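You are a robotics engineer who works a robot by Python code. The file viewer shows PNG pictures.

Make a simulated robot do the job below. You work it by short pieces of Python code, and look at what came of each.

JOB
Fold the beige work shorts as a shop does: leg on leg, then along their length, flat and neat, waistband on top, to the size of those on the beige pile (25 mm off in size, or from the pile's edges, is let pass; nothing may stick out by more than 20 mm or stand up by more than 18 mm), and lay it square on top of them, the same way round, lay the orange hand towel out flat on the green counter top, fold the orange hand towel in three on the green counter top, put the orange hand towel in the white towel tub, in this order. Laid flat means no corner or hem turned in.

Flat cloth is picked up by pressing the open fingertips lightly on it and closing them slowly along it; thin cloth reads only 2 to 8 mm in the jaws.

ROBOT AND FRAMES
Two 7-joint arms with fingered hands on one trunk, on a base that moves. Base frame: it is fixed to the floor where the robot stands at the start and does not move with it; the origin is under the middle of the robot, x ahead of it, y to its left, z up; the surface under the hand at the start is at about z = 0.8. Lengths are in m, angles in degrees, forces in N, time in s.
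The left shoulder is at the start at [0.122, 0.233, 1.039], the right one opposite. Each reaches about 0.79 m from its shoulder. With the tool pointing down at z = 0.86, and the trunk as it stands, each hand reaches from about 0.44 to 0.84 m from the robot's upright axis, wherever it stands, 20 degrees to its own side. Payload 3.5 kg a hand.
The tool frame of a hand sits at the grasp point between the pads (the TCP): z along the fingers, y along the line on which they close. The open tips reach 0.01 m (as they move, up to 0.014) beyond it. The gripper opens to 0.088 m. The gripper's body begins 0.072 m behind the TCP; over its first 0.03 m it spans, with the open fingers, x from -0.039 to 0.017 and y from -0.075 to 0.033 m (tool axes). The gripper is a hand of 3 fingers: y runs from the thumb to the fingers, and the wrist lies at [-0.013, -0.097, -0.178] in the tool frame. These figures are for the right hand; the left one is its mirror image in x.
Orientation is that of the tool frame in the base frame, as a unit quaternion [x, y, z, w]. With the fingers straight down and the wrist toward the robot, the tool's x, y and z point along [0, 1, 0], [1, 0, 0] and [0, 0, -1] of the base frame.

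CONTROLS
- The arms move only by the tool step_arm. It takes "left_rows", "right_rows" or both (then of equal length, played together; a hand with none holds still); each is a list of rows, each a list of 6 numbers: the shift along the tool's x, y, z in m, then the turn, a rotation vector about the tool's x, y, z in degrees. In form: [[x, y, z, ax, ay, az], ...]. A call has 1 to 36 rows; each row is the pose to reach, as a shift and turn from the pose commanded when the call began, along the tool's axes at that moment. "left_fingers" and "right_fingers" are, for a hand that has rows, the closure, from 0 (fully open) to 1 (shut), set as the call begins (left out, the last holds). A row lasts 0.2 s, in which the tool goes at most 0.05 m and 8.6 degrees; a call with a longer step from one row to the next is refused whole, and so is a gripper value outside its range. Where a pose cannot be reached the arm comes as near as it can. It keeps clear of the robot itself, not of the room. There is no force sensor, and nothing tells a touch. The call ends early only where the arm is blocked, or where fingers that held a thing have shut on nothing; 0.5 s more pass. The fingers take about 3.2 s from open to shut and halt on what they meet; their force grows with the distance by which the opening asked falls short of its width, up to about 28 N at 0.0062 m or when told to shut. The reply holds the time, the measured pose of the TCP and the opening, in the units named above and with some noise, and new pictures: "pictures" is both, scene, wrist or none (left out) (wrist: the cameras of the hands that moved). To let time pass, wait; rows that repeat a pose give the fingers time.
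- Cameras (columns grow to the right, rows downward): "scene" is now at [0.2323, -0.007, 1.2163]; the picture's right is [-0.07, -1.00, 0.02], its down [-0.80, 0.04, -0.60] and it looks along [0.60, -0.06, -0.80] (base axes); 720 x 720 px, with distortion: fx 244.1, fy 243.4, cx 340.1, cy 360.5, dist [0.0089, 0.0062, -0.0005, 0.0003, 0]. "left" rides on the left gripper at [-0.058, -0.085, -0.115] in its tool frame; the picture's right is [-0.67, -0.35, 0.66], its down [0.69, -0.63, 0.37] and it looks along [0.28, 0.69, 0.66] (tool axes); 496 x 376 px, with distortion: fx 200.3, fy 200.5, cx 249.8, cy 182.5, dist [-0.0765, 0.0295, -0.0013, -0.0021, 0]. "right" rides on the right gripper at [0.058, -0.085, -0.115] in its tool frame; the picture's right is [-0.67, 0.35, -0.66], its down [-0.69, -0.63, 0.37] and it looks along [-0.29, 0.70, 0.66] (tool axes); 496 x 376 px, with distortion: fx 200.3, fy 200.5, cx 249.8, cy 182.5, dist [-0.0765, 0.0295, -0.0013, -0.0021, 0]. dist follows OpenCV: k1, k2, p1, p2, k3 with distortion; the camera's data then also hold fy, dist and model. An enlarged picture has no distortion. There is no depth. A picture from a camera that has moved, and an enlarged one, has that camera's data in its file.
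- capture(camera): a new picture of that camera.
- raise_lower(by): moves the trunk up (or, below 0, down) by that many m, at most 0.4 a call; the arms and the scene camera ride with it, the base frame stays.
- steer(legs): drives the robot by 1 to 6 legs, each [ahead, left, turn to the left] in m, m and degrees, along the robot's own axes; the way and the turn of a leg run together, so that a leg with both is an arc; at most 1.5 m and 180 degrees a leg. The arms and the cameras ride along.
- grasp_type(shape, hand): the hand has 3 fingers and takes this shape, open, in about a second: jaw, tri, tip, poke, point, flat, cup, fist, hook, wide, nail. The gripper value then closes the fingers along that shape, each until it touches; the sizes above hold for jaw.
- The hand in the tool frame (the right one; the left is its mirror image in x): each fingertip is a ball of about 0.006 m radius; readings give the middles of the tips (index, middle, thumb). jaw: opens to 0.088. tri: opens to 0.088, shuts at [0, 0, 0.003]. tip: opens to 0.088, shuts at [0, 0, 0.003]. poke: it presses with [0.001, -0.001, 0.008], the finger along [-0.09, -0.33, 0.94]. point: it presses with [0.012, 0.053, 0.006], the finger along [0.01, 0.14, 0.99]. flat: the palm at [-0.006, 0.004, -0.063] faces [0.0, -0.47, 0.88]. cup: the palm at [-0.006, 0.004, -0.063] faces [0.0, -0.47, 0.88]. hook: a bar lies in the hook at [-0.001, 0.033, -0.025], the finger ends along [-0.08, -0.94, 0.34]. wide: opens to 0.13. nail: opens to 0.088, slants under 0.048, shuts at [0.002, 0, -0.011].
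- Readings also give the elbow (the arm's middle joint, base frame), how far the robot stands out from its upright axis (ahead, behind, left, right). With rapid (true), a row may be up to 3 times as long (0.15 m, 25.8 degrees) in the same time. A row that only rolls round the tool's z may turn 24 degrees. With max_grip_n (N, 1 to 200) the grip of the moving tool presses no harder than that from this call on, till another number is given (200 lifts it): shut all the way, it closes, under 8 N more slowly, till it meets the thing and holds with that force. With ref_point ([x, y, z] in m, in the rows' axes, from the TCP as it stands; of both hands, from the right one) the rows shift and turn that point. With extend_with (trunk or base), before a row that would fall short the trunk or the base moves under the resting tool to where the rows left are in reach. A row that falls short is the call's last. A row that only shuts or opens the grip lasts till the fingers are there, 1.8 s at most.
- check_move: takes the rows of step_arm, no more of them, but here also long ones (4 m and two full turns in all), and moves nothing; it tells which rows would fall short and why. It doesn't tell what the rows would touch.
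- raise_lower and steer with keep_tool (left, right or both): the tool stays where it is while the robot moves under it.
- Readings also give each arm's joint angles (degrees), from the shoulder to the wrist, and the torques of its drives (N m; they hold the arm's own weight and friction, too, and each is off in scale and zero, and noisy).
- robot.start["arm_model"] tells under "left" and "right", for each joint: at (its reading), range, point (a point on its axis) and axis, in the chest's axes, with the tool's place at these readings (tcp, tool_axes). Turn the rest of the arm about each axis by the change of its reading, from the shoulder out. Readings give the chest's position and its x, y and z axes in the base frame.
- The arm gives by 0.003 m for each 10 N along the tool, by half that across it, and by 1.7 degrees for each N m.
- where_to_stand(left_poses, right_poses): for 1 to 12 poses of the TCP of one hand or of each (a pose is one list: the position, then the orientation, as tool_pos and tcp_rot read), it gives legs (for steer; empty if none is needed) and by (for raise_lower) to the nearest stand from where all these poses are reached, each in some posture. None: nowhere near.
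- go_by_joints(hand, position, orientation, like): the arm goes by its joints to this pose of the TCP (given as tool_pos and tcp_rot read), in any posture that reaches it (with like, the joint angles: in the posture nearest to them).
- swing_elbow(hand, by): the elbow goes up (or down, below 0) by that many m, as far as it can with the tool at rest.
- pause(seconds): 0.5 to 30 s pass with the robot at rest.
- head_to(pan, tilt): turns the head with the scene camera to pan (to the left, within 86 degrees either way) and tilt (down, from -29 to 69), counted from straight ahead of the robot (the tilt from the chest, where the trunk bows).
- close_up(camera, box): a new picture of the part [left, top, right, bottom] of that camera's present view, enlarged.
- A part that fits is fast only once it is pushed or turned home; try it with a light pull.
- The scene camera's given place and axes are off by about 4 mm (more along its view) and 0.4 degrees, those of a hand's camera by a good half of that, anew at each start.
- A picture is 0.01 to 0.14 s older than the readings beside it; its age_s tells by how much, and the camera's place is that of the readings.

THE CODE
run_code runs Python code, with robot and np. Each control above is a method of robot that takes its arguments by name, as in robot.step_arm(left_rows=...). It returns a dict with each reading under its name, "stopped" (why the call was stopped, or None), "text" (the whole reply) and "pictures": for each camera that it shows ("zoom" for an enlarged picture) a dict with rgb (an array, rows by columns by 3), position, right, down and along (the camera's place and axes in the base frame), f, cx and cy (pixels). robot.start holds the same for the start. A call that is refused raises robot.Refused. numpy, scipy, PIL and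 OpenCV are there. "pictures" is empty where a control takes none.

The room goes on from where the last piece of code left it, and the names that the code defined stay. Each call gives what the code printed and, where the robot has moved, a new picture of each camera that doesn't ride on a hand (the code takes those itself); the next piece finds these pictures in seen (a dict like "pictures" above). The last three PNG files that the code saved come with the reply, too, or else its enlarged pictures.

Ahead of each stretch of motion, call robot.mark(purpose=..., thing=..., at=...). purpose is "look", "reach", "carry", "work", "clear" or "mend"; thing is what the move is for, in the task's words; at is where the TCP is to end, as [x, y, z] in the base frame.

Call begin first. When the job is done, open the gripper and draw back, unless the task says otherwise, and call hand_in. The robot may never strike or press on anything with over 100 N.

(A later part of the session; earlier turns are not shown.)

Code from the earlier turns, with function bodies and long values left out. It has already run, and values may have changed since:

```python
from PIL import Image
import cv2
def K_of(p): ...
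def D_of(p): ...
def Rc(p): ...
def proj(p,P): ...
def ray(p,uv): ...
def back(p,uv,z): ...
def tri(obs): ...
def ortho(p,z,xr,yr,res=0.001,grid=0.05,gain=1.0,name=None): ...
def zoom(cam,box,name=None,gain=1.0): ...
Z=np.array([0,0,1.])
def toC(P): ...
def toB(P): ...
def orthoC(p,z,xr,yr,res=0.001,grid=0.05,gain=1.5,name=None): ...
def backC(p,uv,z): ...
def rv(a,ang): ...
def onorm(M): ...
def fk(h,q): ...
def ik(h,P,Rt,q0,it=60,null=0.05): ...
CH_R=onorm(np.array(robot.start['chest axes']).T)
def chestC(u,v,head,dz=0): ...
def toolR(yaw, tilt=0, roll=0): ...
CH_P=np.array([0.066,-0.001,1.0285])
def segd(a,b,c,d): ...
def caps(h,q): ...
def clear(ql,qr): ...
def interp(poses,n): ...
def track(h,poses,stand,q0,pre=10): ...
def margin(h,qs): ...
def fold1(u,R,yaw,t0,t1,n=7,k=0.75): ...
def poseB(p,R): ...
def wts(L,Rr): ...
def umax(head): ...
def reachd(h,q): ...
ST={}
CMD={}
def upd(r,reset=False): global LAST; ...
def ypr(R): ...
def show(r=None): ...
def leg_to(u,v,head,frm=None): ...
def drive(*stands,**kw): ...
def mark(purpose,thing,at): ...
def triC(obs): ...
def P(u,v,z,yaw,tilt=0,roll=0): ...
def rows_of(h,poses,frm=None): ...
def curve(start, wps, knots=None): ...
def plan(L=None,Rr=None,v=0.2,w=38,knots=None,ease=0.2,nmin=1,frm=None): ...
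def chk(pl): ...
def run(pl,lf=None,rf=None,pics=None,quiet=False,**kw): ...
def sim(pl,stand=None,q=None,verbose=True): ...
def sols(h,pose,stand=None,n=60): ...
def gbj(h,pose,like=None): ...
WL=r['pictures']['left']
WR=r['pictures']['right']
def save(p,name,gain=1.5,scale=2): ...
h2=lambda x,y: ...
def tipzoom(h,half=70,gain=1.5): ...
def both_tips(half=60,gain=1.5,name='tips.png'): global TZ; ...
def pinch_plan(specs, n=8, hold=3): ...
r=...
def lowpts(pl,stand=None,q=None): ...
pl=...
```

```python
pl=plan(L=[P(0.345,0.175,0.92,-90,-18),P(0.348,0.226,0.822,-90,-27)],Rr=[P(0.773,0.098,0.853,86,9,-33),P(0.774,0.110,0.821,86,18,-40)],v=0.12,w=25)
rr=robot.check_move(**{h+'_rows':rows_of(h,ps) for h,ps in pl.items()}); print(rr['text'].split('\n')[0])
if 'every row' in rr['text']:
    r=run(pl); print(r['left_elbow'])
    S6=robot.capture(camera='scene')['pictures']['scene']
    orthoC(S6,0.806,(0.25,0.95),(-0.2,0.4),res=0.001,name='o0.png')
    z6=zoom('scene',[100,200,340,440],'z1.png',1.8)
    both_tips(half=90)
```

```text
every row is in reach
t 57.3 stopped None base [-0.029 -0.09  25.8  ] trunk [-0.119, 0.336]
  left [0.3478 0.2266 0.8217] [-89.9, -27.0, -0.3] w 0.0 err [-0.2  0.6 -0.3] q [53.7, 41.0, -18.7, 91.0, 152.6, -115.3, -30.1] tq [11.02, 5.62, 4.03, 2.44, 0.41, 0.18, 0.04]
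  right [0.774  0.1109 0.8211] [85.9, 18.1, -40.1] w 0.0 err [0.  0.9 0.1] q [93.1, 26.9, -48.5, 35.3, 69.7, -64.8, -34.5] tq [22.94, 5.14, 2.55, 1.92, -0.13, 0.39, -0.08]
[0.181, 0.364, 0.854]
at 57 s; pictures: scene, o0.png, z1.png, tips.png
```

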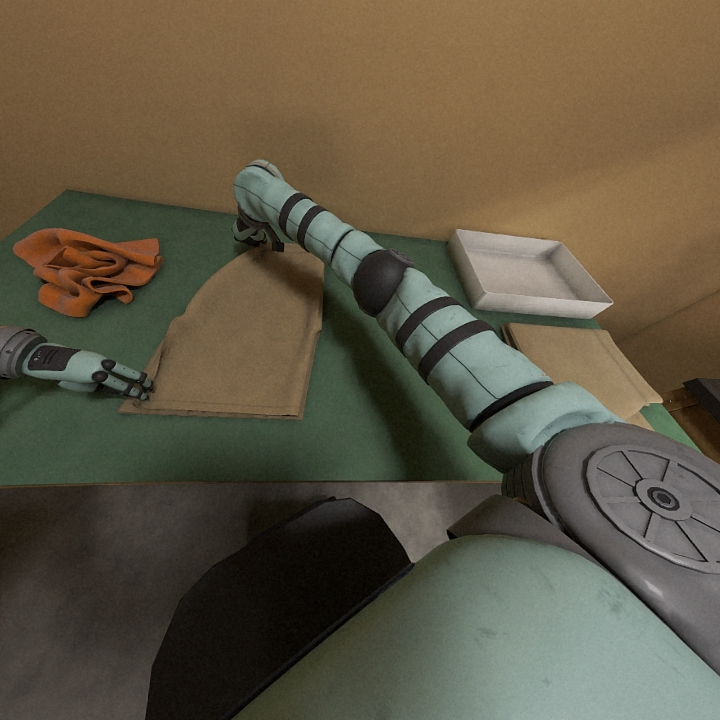

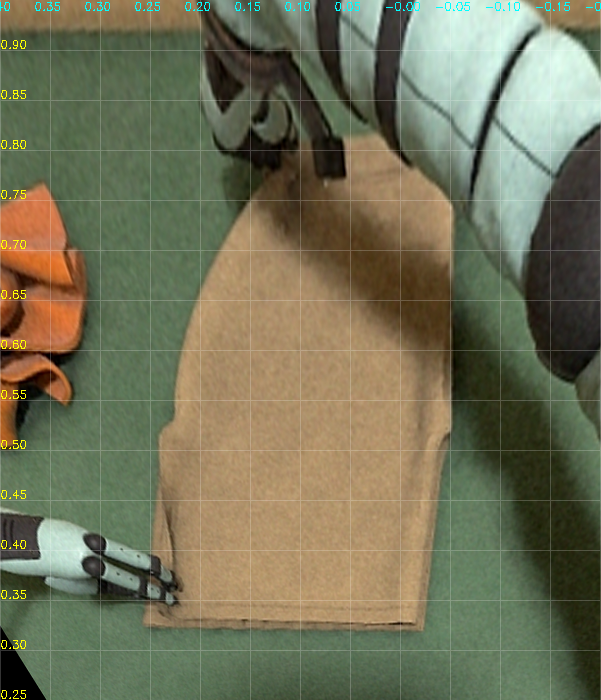

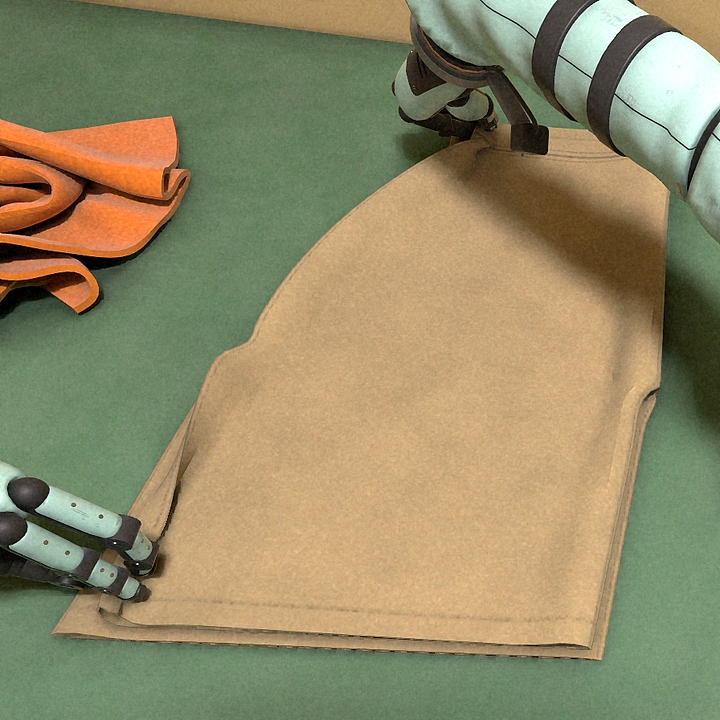

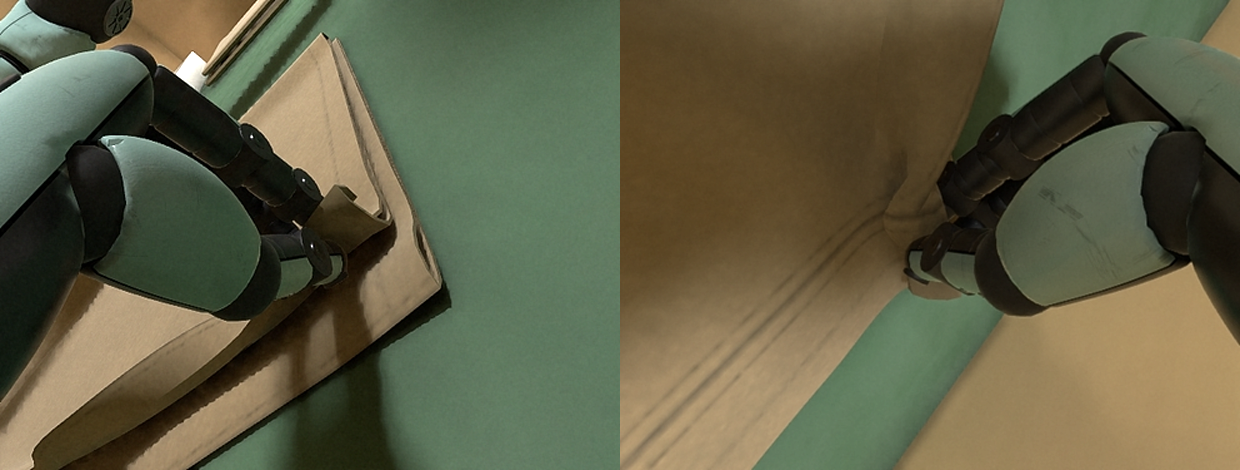

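```python
def cat(*pls):
    return {h:sum([list(p[h]) for p in pls],[]) for h in pls[0]}
def ends(pl):
    d=dict(CMD); d.update({h:ps[-1] for h,ps in pl.items()}); return d
def lin(n,**tg):
    frm=tg.pop('frm',None) or CMD
    return {h:interp([frm[h],t],n) for h,t in tg.items()}
mark('clear','beige work shorts',[0.48,0.30,0.94])
p1=lin(5,left=P(0.348,0.229,0.832,-90,-27),right=P(0.774,0.111,0.831,86,18,-40))
p2=plan(L=[P(0.355,0.245,0.885,-85,-20),P(0.50,0.30,0.95,-5,0)],Rr=[P(0.76,0.11,0.875,82,12,-35),P(0.68,0.10,0.95,45,0,-10)],knots=[0,0.25,1],frm=ends(p1),v=0.2,w=36)
pl=cat(p1,p2)
rr=robot.check_move(**{h+'_rows':rows_of(h,ps) for h,ps in pl.items()}); print(rr['text'].split('\n')[0])
sim(pl)
if 'every row' in rr['text']:
    r=run(pl,lf=0.4,rf=0.4)
    S6=robot.capture(camera='scene')['pictures']['scene']
    orthoC(S6,0.806,(0.25,0.95),(-0.2,0.4),res=0.001,name='o0.png')
    z6=zoom('scene',[100,200,340,440],'z1.png',1.8)
    a=robot.capture(camera='left')['pictures']['left'];b=robot.capture(camera='right')['pictures']['right']
    Image.fromarray(np.clip(np.hstack([a['rgb'],b['rgb']])*1.5,0,255).astype(np.uint8)).save('w.png')
```

```text
every row is in reach
   left err 0.000 margin [ 80.  64. 105.  41.  10.  49. 122.] end [ 90.  51. -42.  89.  99. -96.  50.]
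   right err 0.000 margin [ 75.  50.  99.  33.  82.  64. 123.] end [  94.   41.  -41.   70.   82. -100.   49.]
   clear [0.162 0.256] end [0.162 0.28 ]
t 62.8 stopped None base [-0.029 -0.09  25.8  ] trunk [-0.119, 0.336]
  left [0.5003 0.2995 0.9496] [-5.0, -0.2, 0.0] w 0.0524 err [ 0.3 -0.5 -0.4] q [87.3, 48.9, -37.2, 89.5, 97.3, -99.4, 51.1] tq [14.26, 4.84, 5.35, 0.93, -0.01, 0.22, -0.05]
  right [0.68   0.1006 0.9493] [45.1, 0.1, -10.1] w 0.0521 err [ 0.   0.6 -0.7] q [94.7, 40.9, -41.9, 70.4, 82.8, -99.8, 49.1] tq [21.68, 4.76, 4.2, 1.66, -0.18, 0.36, -0.05]
at 63 s; pictures: scene, o0.png, z1.png, w.png
```

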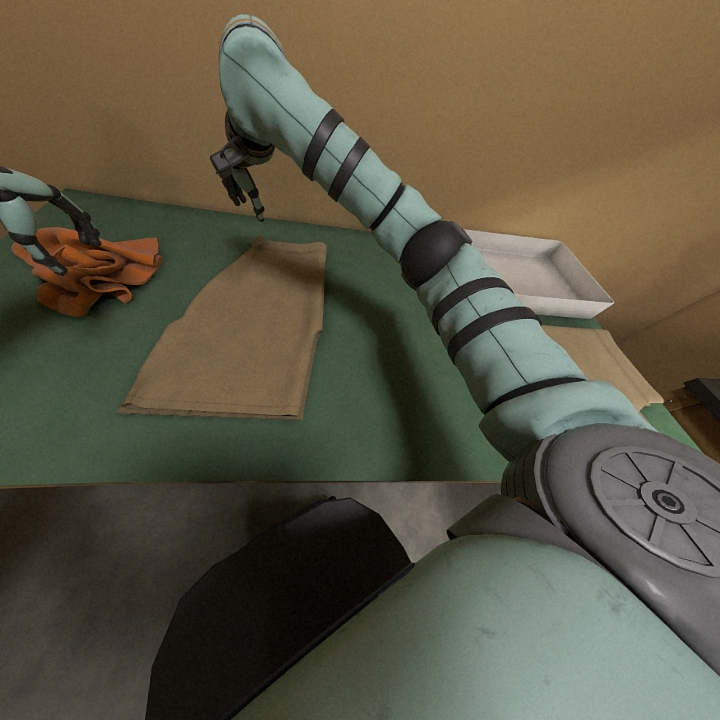

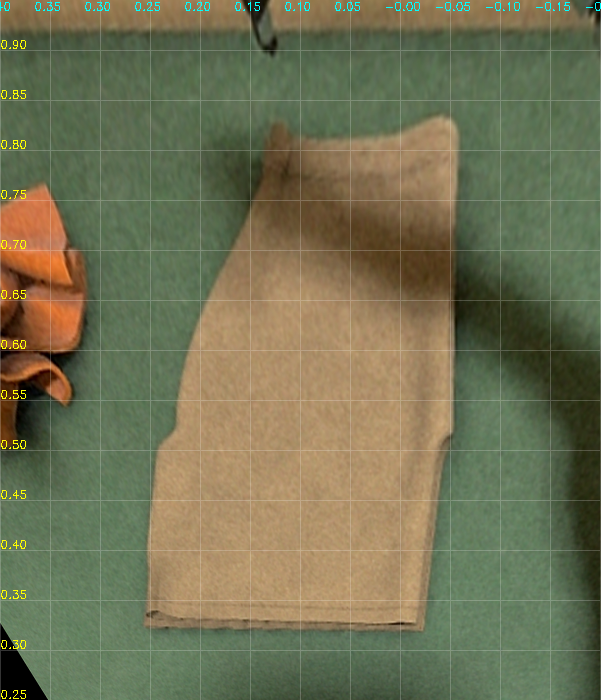

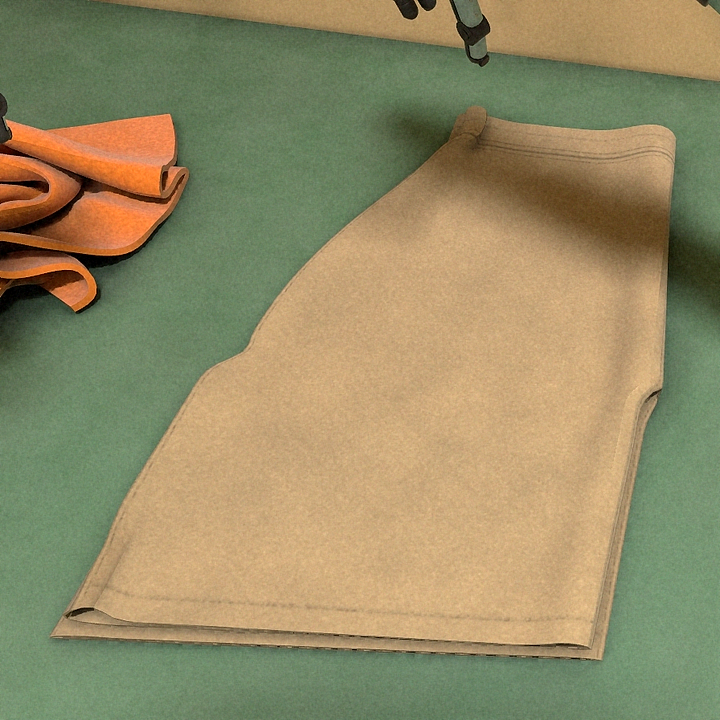

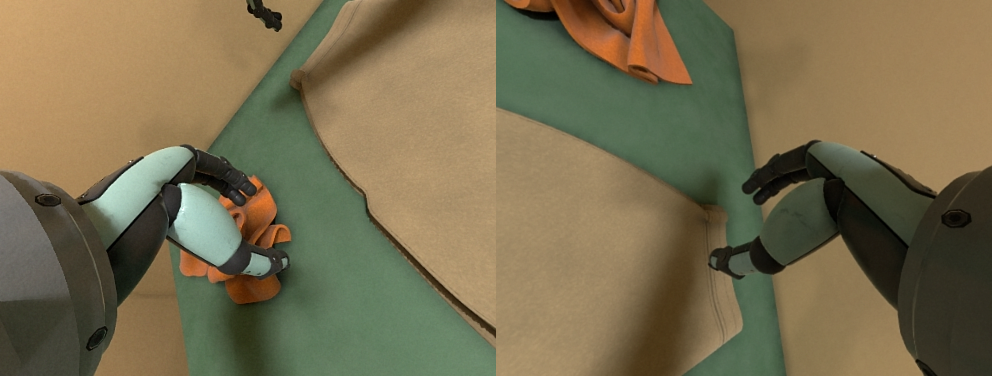

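```python
za=zoom('scene',[235,215,335,275],'z1.png',2.0)
zb=zoom('left',[260,0,380,110],'z2.png',2.0)
zc=zoom('right',[170,175,260,245],'z3.png',2.0)
```

```text
at 63 s; pictures: z1.png, z2.png, z3.png
```

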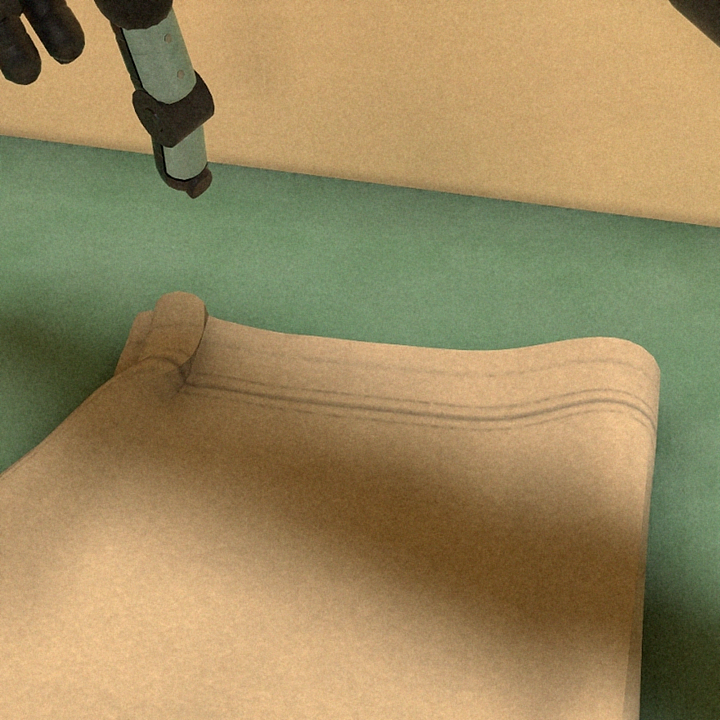

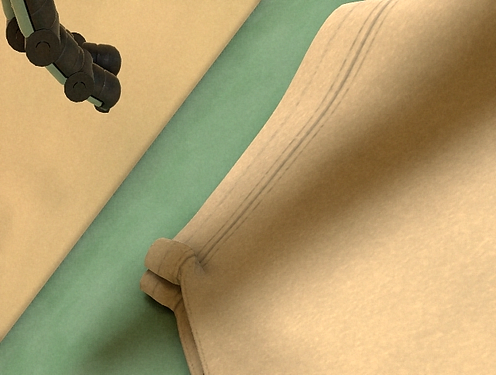

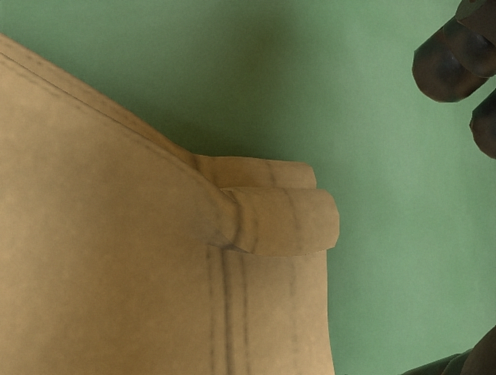

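```python
print('loop seam',triC([(za,(150,358)),(zc,(233,205)),(zb,(184,258))]))
print('loop root',triC([(za,(187,385)),(zc,(225,247)),(zb,(202,266))]))
mark('reach','beige work shorts',[0.78,0.04,0.81])
r=drive((-0.025,0.04,0))
r=upd(robot.raise_lower(by=-0.08),True); show(); print(r['chest position'],r['chest axes'],r['stands out'],toC(r['chest position']))
r=upd(robot.head_to(pan=0,tilt=34),True)
S7=r['pictures']['scene']
orthoC(S7,0.81,(0.2,0.95),(-0.25,0.45),res=0.001,name='o0.png');
```

```text
loop seam (array([0.7549, 0.1182, 0.8267]), [[-1.3, -1.8], [-2.8, 4.6], [-1.4, 0.7]])
loop root (array([0.7647, 0.1089, 0.8089]), [[0.8, 4.5], [-5.0, 2.6], [-4.4, -2.0]])
t 65.1 stopped None base [-0.029  0.039 -0.1  ] trunk [-0.118, 0.337]
  left [0.6197 0.1582 0.9497] [-30.9, -0.3, 0.0] w 0.0524 err [0. 0. 0.] q [87.3, 48.9, -37.2, 89.5, 97.3, -99.5, 51.1] tq [14.29, 5.75, 4.98, 1.42, 0.01, 0.23, -0.04]
  right [ 0.6943 -0.0991  0.95  ] [19.3, 0.1, -10.1] w 0.0521 err [0. 0. 0.] q [94.7, 41.0, -41.8, 70.6, 82.9, -99.9, 49.2] tq [21.06, 5.43, 4.12, 1.74, -0.14, 0.32, -0.01]
t 66.6 stopped None base [-0.029  0.039 -0.1  ] trunk [-0.038, 0.417]
  left [0.618  0.1582 0.8723] [-30.9, -0.1, 0.1] w 0.0524 err [0. 0. 0.] q [103.1, 62.1, -46.9, 100.6, 105.0, -95.3, 58.9] tq [12.14, 4.0, 4.76, -0.56, -0.15, 0.19, 0.01]
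  right [ 0.6926 -0.0991  0.8734] [19.4, 0.0, -10.2] w 0.0521 err [0. 0. 0.] q [102.4, 48.1, -39.2, 84.0, 90.1, -111.3, 60.4] tq [19.39, 4.39, 4.16, 1.01, -0.19, 0.23, -0.02]
[0.0878, 0.0193, 0.9309] [[0.867, -0.2262, -0.4441], [0.2524, 0.9676, -0.0001], [0.4297, -0.112, 0.896]] [0.78, 0.26, 0.47, 0.42] [0.0801 0.0408 0.9309]
at 68 s; pictures: scene, o0.png
```

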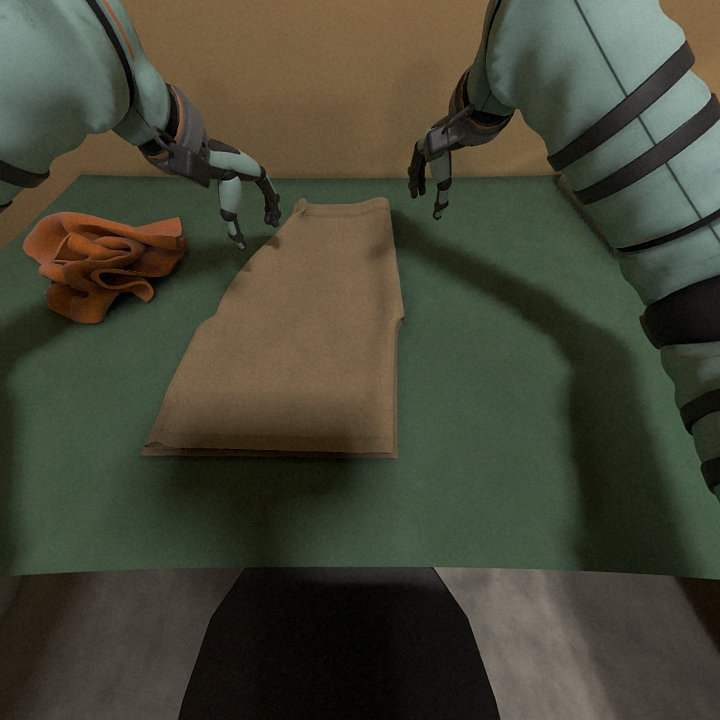

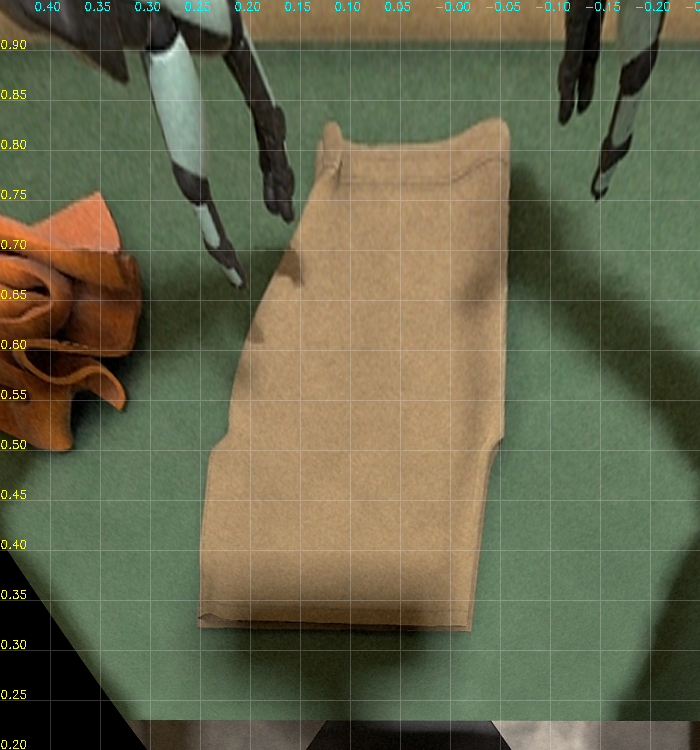

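```python
def set_chest():
    global CH_P,CH_R
    u,v,hd=ST['base']; Rz=rv(Z,np.radians(hd)); cp,cR=ST['chest']
    CH_R=Rz.T@cR; CH_P=Rz.T@(cp+cR@np.array([0.004,0,-0.002])-np.array([u,v,0])); print(CH_P)
CH0=(CH_P.copy(),CH_R.copy()); set_chest()
def ok(pl):
    n=len(next(iter(pl.values()))); idx=np.unique(np.linspace(0,n-1,min(n,36)).round().astype(int))
    r=robot.check_move(**{h+'_rows':rows_of(h,[ps[i] for i in idx]) for h,ps in pl.items()})
    t=[l for l in r['text'].split('\n') if 'fingertips at' not in l]; print(n,'rows',t)
    return 'every row' in r['text']
def wrists(name='w.png',gain=1.5,scale=1.3):
    global WL,WR
    WL=robot.capture(camera='left')['pictures']['left'];WR=robot.capture(camera='right')['pictures']['right']
    im=np.clip(np.hstack([WL['rgb'],WR['rgb']])*float(gain),0,255).astype(np.uint8)
    Image.fromarray(cv2.resize(im,None,fx=scale,fy=scale,interpolation=cv2.INTER_CUBIC)).save(name)
pl=plan(L=[P(0.73,0.12,0.872,-18,2,-2),P(0.785,0.102,0.852,-9,4,-4)],Rr=[P(0.75,-0.058,0.872,13,2,-3),P(0.785,-0.032,0.852,9,4,4)],v=0.15)
lowpts(pl)
down=lin(3,left=P(0.785,0.102,0.809,-9,4,-4),right=P(0.785,-0.032,0.809,9,4,4),frm=ends(pl))
if ok(cat(pl,down)):
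    r=run(pl); wrists()
    a=orthoC(WL,0.812,(0.68,0.88),(-0.1,0.2),res=0.0005,grid=0.02);b=orthoC(WR,0.812,(0.68,0.88),(-0.1,0.2),res=0.0005,grid=0.02)
    Image.fromarray(np.hstack([a,b])).save('o0.png')
```

```text
[0.1123 0.0019 0.927 ]
   left err 0.000 margin [ 48.  47.  94.  21.  60.  68. 114.] end [122.  24. -52.  23.  90. -85.  42.]
   right err 0.000 margin [ 52.  48. 106.  25.  74.  54. 112.] end [118.  25. -41.  27.  81. -89.  43.]
   clear [0.01  0.175] end [0.01  0.175]
    left [[0.44, 0.23, 0.98], [0.7, 0.14, 1.04], [0.7, 0.14, 1.04], [0.77, 0.12, 0.94], [0.78, 0.1, 0.86], [0.7, 0.06, 0.98]]
    right [[0.44, -0.16, 0.97], [0.7, -0.07, 1.04], [0.7, -0.07, 1.04], [0.77, -0.05, 0.94], [0.78, -0.03, 0.86], [0.7, 0.01, 0.98]]
11 rows ['every row is in reach']
t 70.1 stopped None base [-0.029  0.039 -0.1  ] trunk [-0.038, 0.417]
  left [0.789  0.1006 0.8531] [-9.0, 4.1, -4.2] w 0.0524 err [ 4.  -1.4  1.1] q [123.7, 21.2, -51.9, 16.9, 90.0, -83.4, 38.2] tq [16.93, 4.99, 1.24, 1.72, 0.03, 0.27, 0.04]
  right [ 0.7883 -0.0313  0.8527] [9.1, 4.0, 3.9] w 0.0521 err [3.3 0.7 0.7] q [119.4, 23.4, -39.1, 24.6, 79.4, -88.6, 41.2] tq [23.03, 5.27, 1.61, 2.94, -0.06, 0.46, 0.03]
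at 70 s; pictures: scene, w.png, o0.png
```

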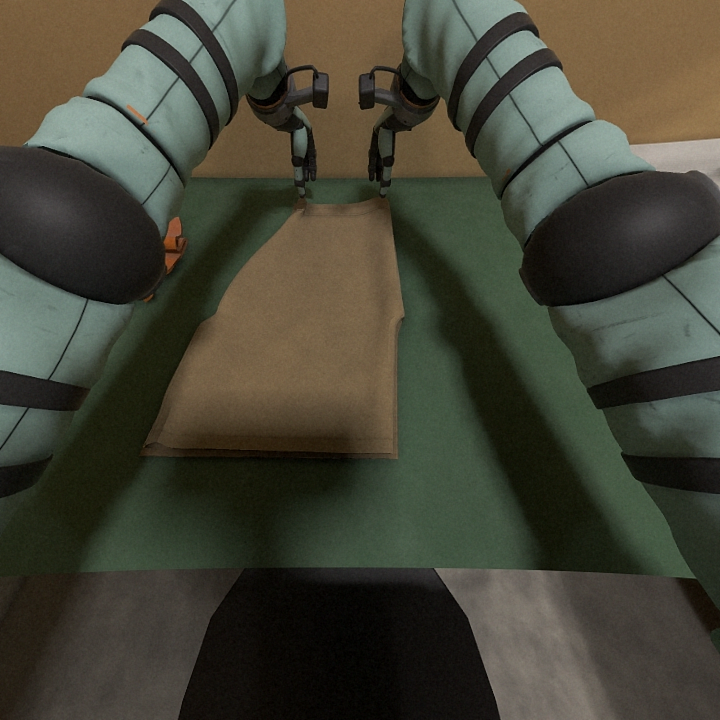

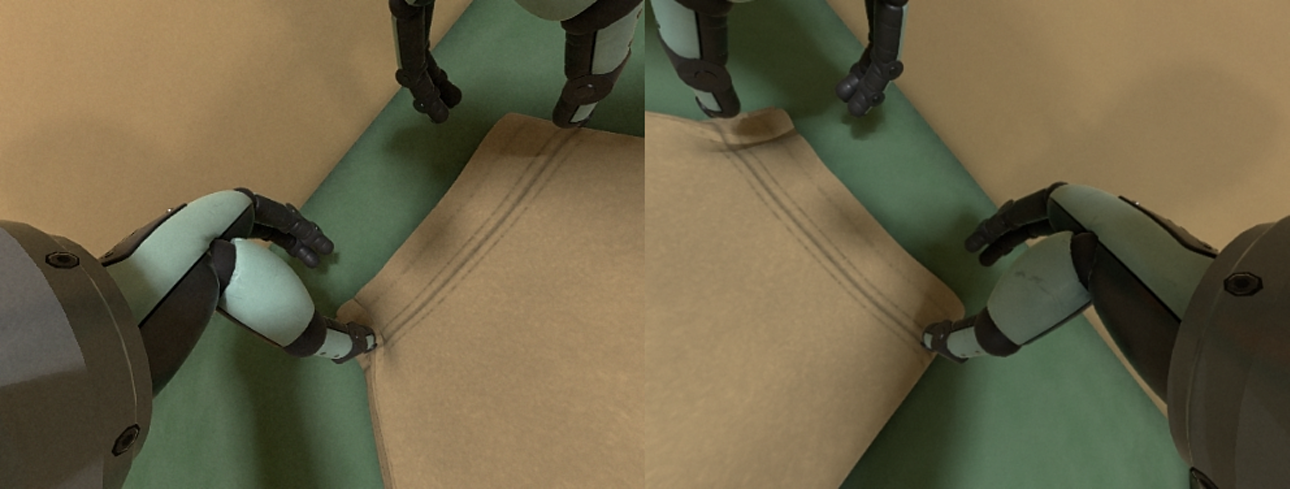

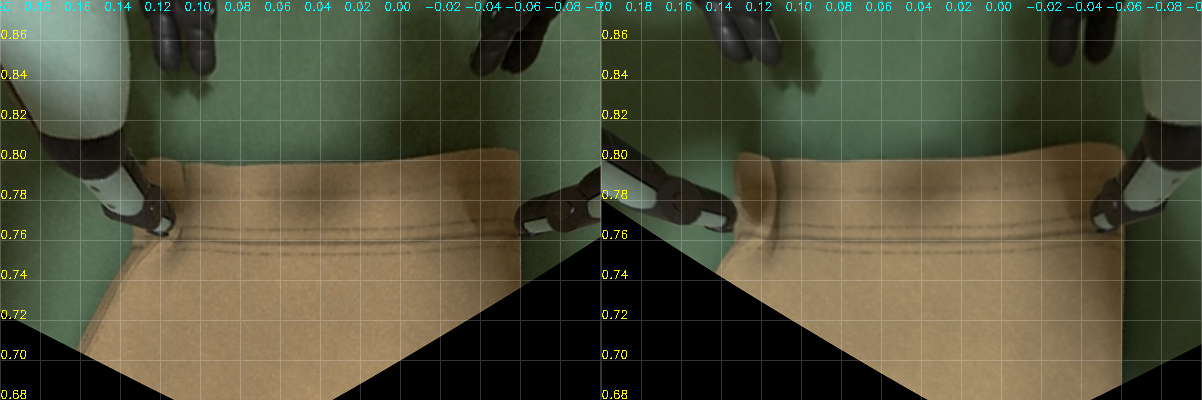

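```python
def sync():
    for h in('left','right'): CMD[h]=(ST[h][0].copy(),ST[h][1].copy())
sync()
pl=plan(L=[P(0.787,0.100,0.8095,-9,4,-3)],Rr=[P(0.787,-0.031,0.8095,9,4,3)],v=0.06,ease=0.3)
r=run(pl); print(r['left_fingertips'],r['right_fingertips'])
both_tips(name='t1.png')
```

```text
t 71.8 stopped None base [-0.029  0.039 -0.1  ] trunk [-0.038, 0.417]
  left [0.7848 0.1007 0.8122] [-8.8, 3.5, -2.9] w 0.0526 err [-2.2  0.7  2.7] q [115.9, 26.0, -53.6, 32.4, 86.5, -82.6, 46.3] tq [13.4, 3.09, 1.69, 0.5, 0.15, -0.24, -0.1]
  right [ 0.7849 -0.0316  0.812 ] [8.8, 3.4, 3.4] w 0.0521 err [-2.1 -0.6  2.5] q [111.9, 25.6, -40.2, 35.3, 76.8, -87.4, 46.3] tq [19.3, 3.49, 1.57, 1.42, 0.03, -0.21, -0.11]
[[-0.0045, 0.032, 0.0026], [0.0086, 0.0332, 0.0027], [-0.0003, -0.033, 0.0018]] [[0.0047, 0.0325, 0.0021], [-0.0095, 0.0331, 0.0033], [-0.0005, -0.0326, 0.0024]]
at 72 s; pictures: scene, t1.png
```

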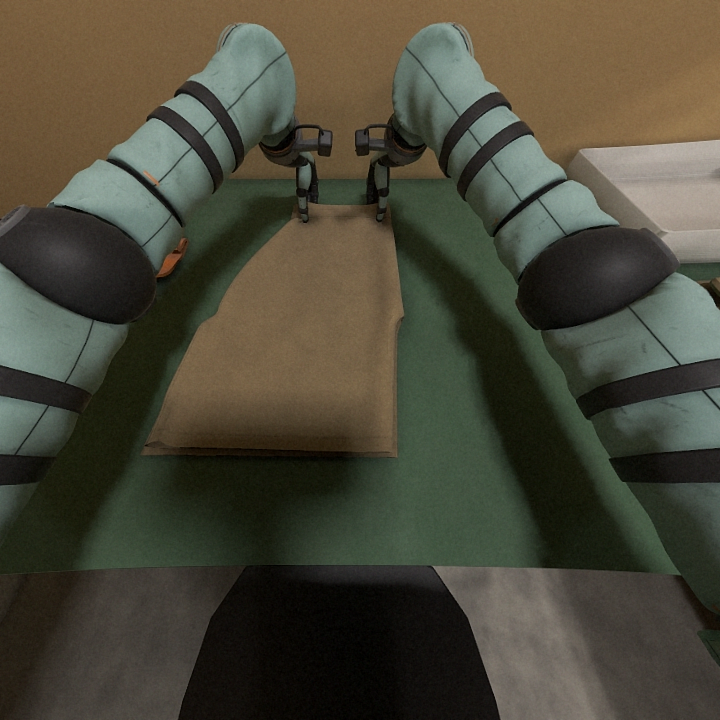

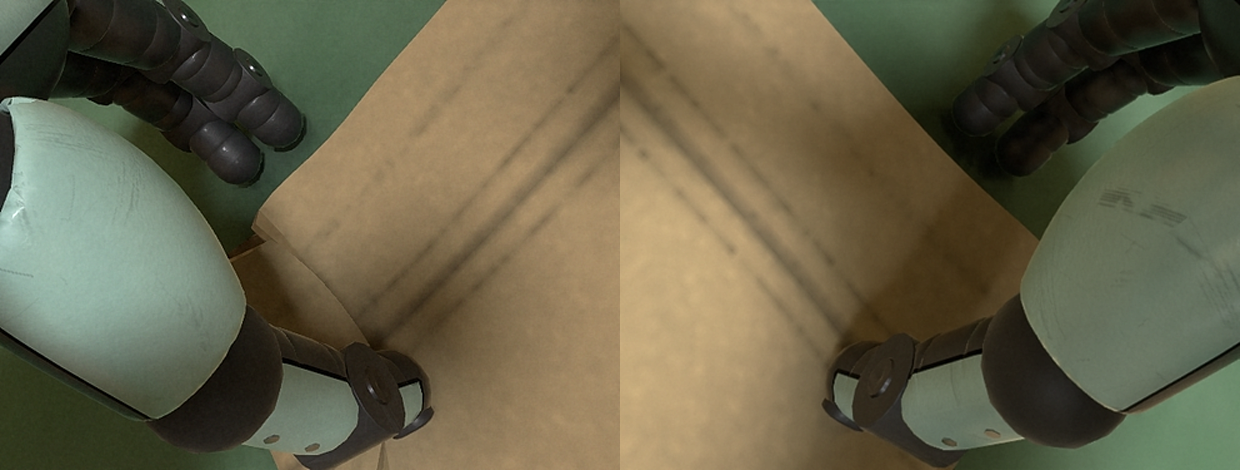

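```python
wrists()
c=proj(WR,toB([0.78,0.115,0.815]))[0]; print(c)
zoom('right',[max(0,int(c[0])-50),int(c[1])-40,max(0,int(c[0])-50)+110,int(c[1])+43],'z1.png',2.0)
zoom('scene',[275,185,335,245],'z2.png',2.0);
```

```text
[93.8056 59.0617]
at 72 s; pictures: w.png, z1.png, z2.png
```

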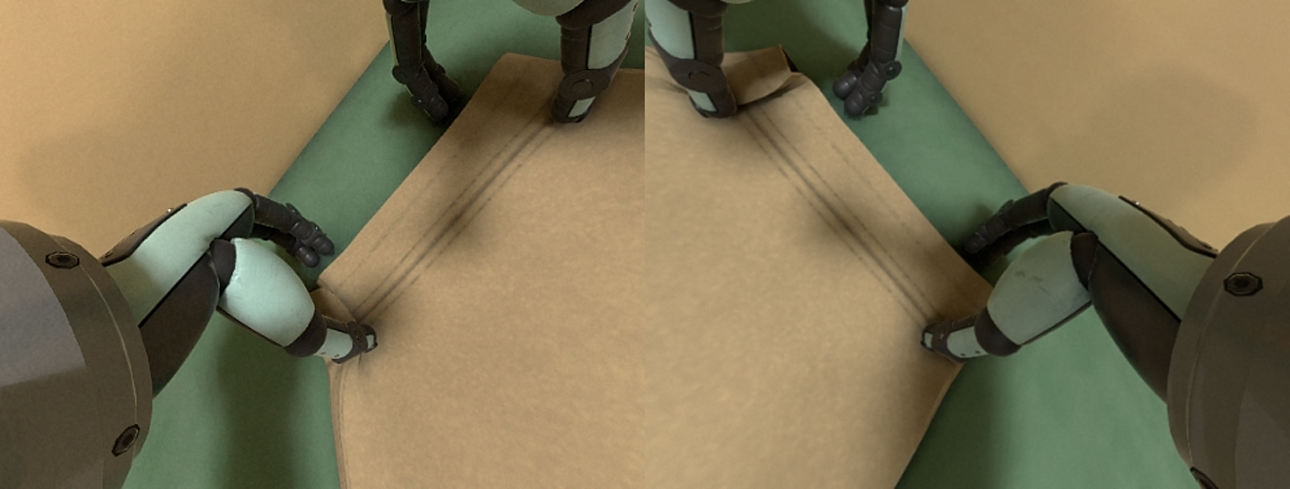

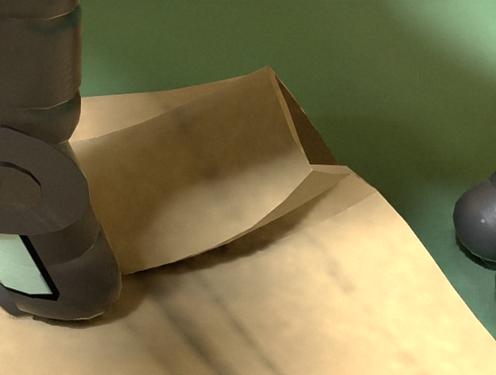

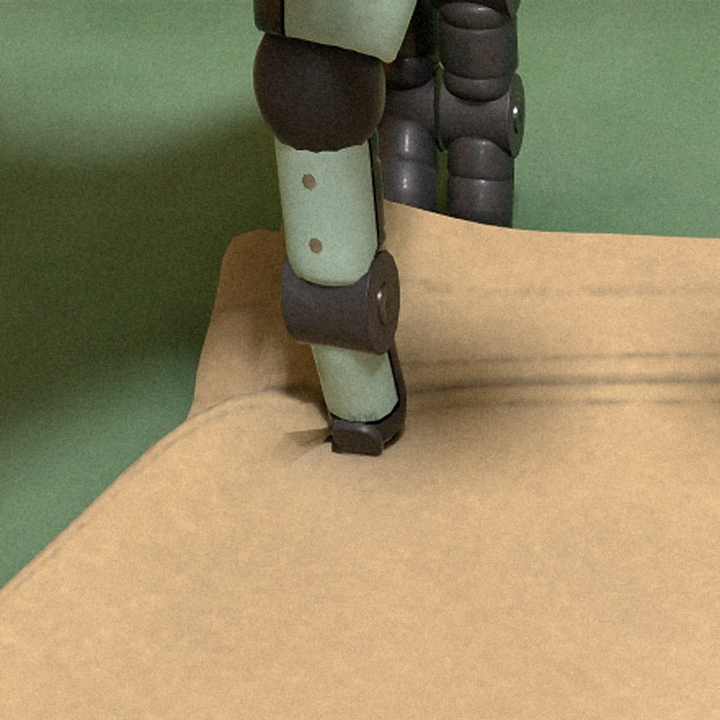

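```python
pl=pinch_plan({'left':(P(0.787,0.100,0.8088,-9,4,-3),(-0.019,0.003,-0.0007)),'right':(P(0.787,-0.031,0.8088,9,4,3),(-0.019,-0.003,-0.0007))},n=9)
r=run(pl,lf=1,rf=1); print(r['left_fingertips'],r['right_fingertips'])
both_tips(name='t1.png')
mark('work','beige work shorts',[0.275,0.04,0.825])
pl=plan(L=[P(0.755,0.103,0.87,-9,0,-3)],Rr=[P(0.755,-0.034,0.87,9,0,3)],v=0.07,ease=0.25)
r=run(pl); print(r['left_fingertips'],r['right_fingertips'])
wrists()
zoom('scene',[255,130,435,310],'z2.png',2.0);
```

```text
t 74.7 stopped None base [-0.029  0.039 -0.1  ] trunk [-0.038, 0.417]
  left [0.7638 0.103  0.813 ] [-8.8, 3.7, -3.1] w 0.0108 err [-4.2 -0.   4.9] q [112.2, 31.8, -53.8, 47.1, 87.2, -87.2, 55.5] tq [9.82, 3.07, 1.03, -0.66, -0.03, -0.77, -0.22]
  right [ 0.7642 -0.0335  0.8131] [8.6, 3.5, 3.5] w 0.0 err [-3.8  0.5  5. ] q [107.3, 29.8, -39.6, 48.7, 78.5, -93.5, 54.7] tq [13.25, 3.98, 0.91, 0.42, -0.23, -1.27, -0.31]
[[-0.0072, 0.0037, 0.0007], [0.01, 0.0059, 0.0024], [-0.0011, -0.0132, 0.001]] [[0.0056, 0.0029, 0.0027], [-0.0072, 0.0035, 0.0042], [0.0011, -0.0128, 0.0033]]
t 77.3 stopped None base [-0.029  0.039 -0.1  ] trunk [-0.038, 0.417]
  left [0.7517 0.1034 0.8691] [-9.1, -0.3, -2.9] w 0.0013 err [-3.3  0.4 -0.9] q [115.3, 37.5, -54.6, 57.6, 89.7, -91.1, 62.4] tq [15.92, 6.05, 4.41, 0.21, -0.51, -0.29, -0.07]
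  right [ 0.7525 -0.0341  0.87  ] [8.9, -0.1, 2.8] w 0.0 err [-2.5 -0.1  0. ] q [109.4, 33.4, -38.0, 57.7, 81.0, -100.5, 60.9] tq [21.9, 6.48, 3.51, 1.94, -0.35, -0.47, -0.11]
[[-0.005, 0.0043, 0.0025], [0.0092, 0.0028, 0.004], [-0.0027, -0.0109, 0.0017]] [[0.0061, 0.0017, 0.0024], [-0.0092, 0.001, 0.004], [0.0013, -0.0106, 0.0022]]
at 77 s; pictures: scene, t1.png, w.png, z2.png
```

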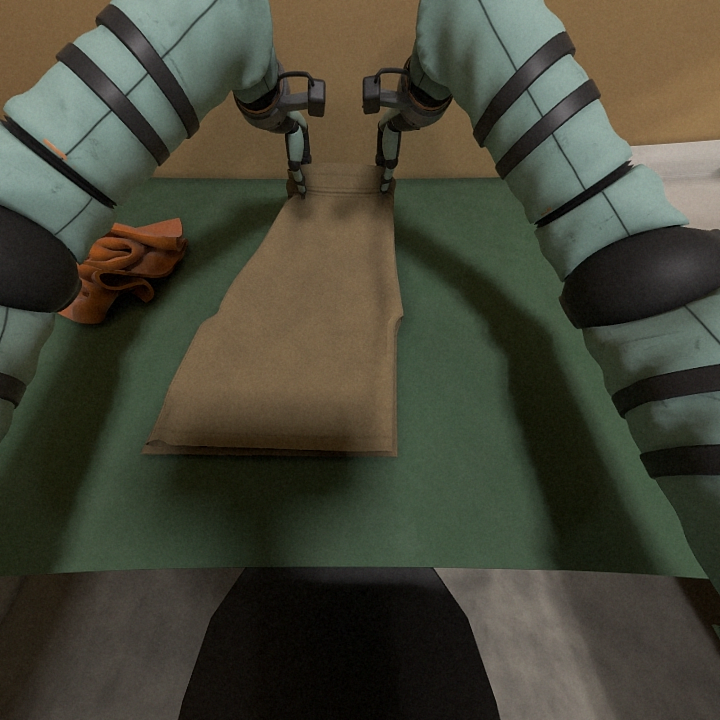

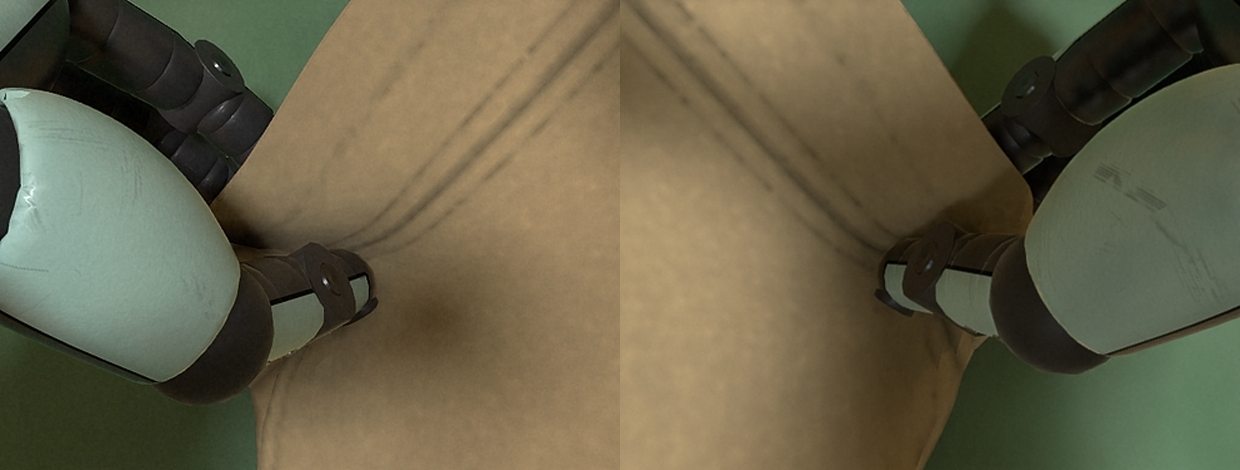

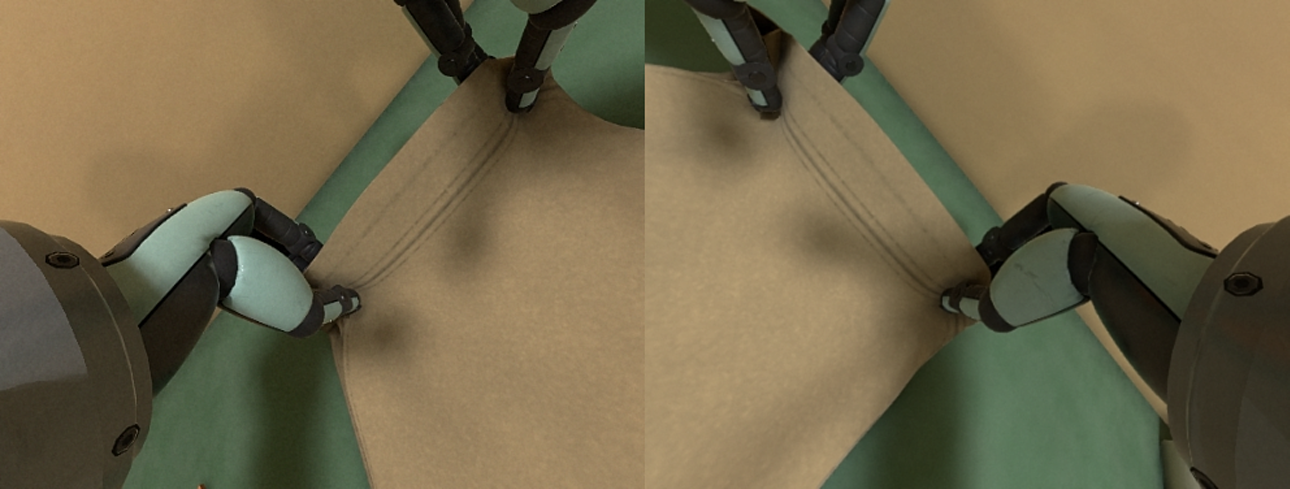

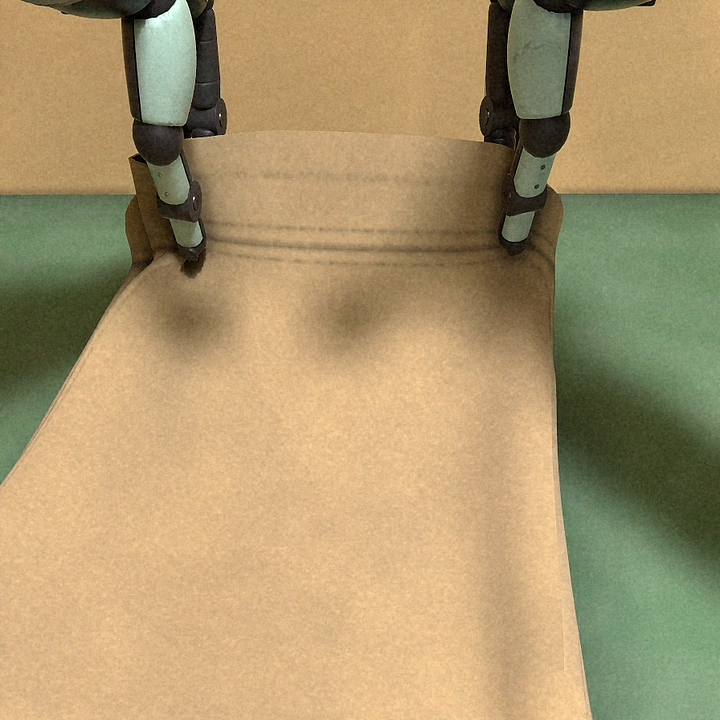

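```python
sync()
pl=plan(L=[P(0.72,0.103,0.915,-9,-2,-3),P(0.66,0.103,0.95,-9,-6,-3)],Rr=[P(0.72,-0.034,0.915,9,-2,3),P(0.66,-0.034,0.95,9,-6,3)],v=0.13)
q=sim(pl)
frm={h:(pl[h][-1][0]+np.array([-0.27,0,0]),pl[h][-1][1]) for h in pl}
p2=plan(L=[P(0.33,0.103,0.895,-9,-18,-3),P(0.297,0.103,0.83,-9,-28,-3)],Rr=[P(0.33,-0.034,0.895,9,-18,3),P(0.297,-0.034,0.83,9,-28,3)],v=0.13,frm=frm)
sim(p2,stand=(-0.3,0.039,0,0),q=q)
if ok(pl):
    r=run(pl)
    if not r['stopped']:
        r=drive((-0.299,0.039,-0.1)); wrists()
        S8=r['pictures']['scene']
```

```text
left err 0.000 margin [51. 61. 93. 56. 65. 59. 87.] end [ 119.   51.  -54.   87.   99. -105.   85.]
   right err 0.000 margin [ 59.  57. 108.  56.  68.  48.  86.] end [ 111.   46.  -39.   88.   96. -116.   86.]
   clear [0.011 0.185] end [0.015 0.185]
   left err 0.000 margin [51. 74. 85. 12. 66. 60. 55.] end [  99.   60.  -62.  132.   60. -103.  117.]
   right err 0.000 margin [ 60.  70. 100.  11.  69.  49.  63.] end [  87.   57.  -47.  133.   60. -108.  109.]
   clear [0.015 0.119] end [0.025 0.12 ]
7 rows ['every row is in reach']
t 79.2 stopped None base [-0.029  0.039 -0.1  ] trunk [-0.038, 0.417]
  left [0.6591 0.1032 0.9495] [-8.9, -5.9, -3.1] w 0.0011 err [-0.9  0.2 -0.5] q [119.1, 50.9, -53.7, 87.9, 98.9, -105.0, 86.0] tq [14.03, 5.3, 5.09, -1.19, -0.48, -0.47, -0.09]
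  right [ 0.6586 -0.0345  0.9487] [8.6, -6.2, 3.3] w 0.0 err [-1.4 -0.5 -1.3] q [110.8, 46.4, -39.3, 89.0, 96.0, -116.7, 87.1] tq [19.61, 5.74, 4.25, -0.09, -0.35, -0.66, -0.11]
t 81.6 stopped None base [-0.302  0.042  0.   ] trunk [-0.037, 0.417]
  left [0.3851 0.1013 0.9505] [-9.0, -5.9, -3.1] w 0.0011 err [0. 0. 0.] q [119.1, 50.9, -53.7, 87.8, 99.0, -105.1, 86.0] tq [13.43, 4.3, 5.5, -1.31, -0.58, -0.32, -0.08]
  right [ 0.3843 -0.0365  0.9497] [8.5, -6.1, 3.3] w 0.0 err [0. 0. 0.] q [110.8, 46.5, -39.3, 89.0, 96.1, -116.8, 87.1] tq [18.28, 4.95, 4.26, -0.04, -0.45, -0.49, -0.2]
at 82 s; pictures: scene, w.png
```

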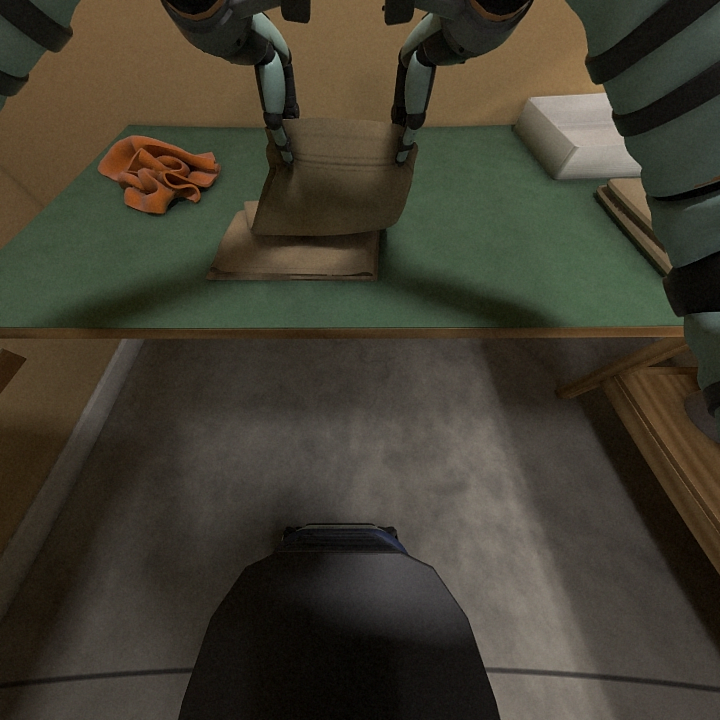

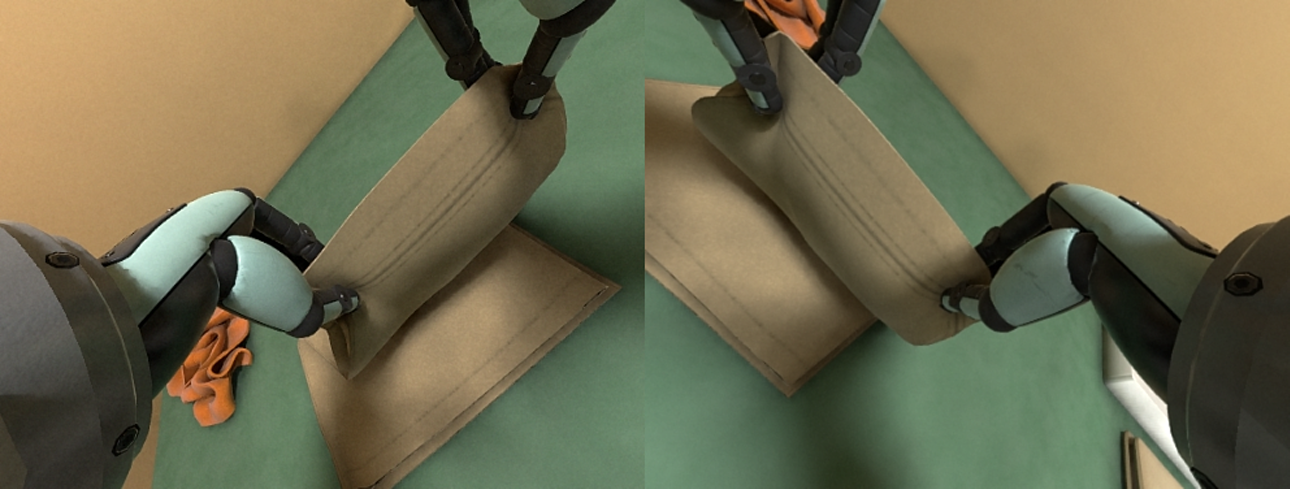

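```python
pl=plan(L=[P(0.335,0.103,0.895,-9,-18,-3),P(0.305,0.103,0.833,-9,-28,-3)],Rr=[P(0.335,-0.034,0.895,9,-18,3),P(0.305,-0.034,0.833,9,-28,3)],v=0.1,w=25)
lowpts(pl)
if ok(pl):
    r=run(pl); print(r['left_elbow'],r['right_elbow']); wrists()
    S8=robot.capture(camera='scene')['pictures']['scene']
    z8=zoom('scene',[190,150,420,330],'z2.png',2.0)
    a=orthoC(WL,0.815,(0.22,0.62),(-0.12,0.3),res=0.001,grid=0.02);b=orthoC(WR,0.815,(0.22,0.62),(-0.12,0.3),res=0.001,grid=0.02);c=orthoC(z8,0.815,(0.22,0.62),(-0.12,0.3),res=0.001,grid=0.02)
    Image.fromarray(np.hstack([a,b,c])).save('o0.png')
```

```text
left err 0.000 margin [51. 74. 87. 14. 66. 59. 57.] end [  99.   60.  -60.  130.   59. -102.  115.]
   right err 0.000 margin [ 60.  70. 100.  13.  68.  48.  65.] end [  88.   56.  -47.  131.   59. -106.  107.]
   clear [0.016 0.127] end [0.025 0.128]
    left [[0.12, 0.44, 0.92], [0.14, 0.15, 0.95], [0.14, 0.15, 0.95], [0.25, 0.12, 0.9], [0.3, 0.1, 0.84], [0.17, 0.07, 0.9]]
    right [[0.11, -0.36, 0.87], [0.14, -0.08, 0.95], [0.14, -0.08, 0.95], [0.25, -0.05, 0.9], [0.3, -0.03, 0.84], [0.17, -0.0, 0.9]]
10 rows ['every row is in reach']
t 84.3 stopped None base [-0.302  0.042  0.   ] trunk [-0.037, 0.417]
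  left [0.3053 0.1028 0.8328] [-9.2, -27.8, -2.8] w 0.0008 err [ 0.3 -0.2 -0.2] q [97.4, 59.4, -58.9, 130.4, 59.3, -102.2, 113.9] tq [10.72, 4.16, 4.78, -0.2, -0.36, -0.21, -0.03]
  right [ 0.3053 -0.0336  0.8329] [8.8, -28.1, 3.1] w 0.0 err [ 0.3  0.4 -0.1] q [84.7, 53.3, -43.7, 130.6, 58.4, -108.3, 105.0] tq [15.13, 4.57, 4.18, 0.32, -0.28, -0.34, -0.09]
[0.226, 0.391, 0.91] [0.02, -0.368, 0.85]
at 85 s; pictures: scene, w.png, z2.png, o0.png
```

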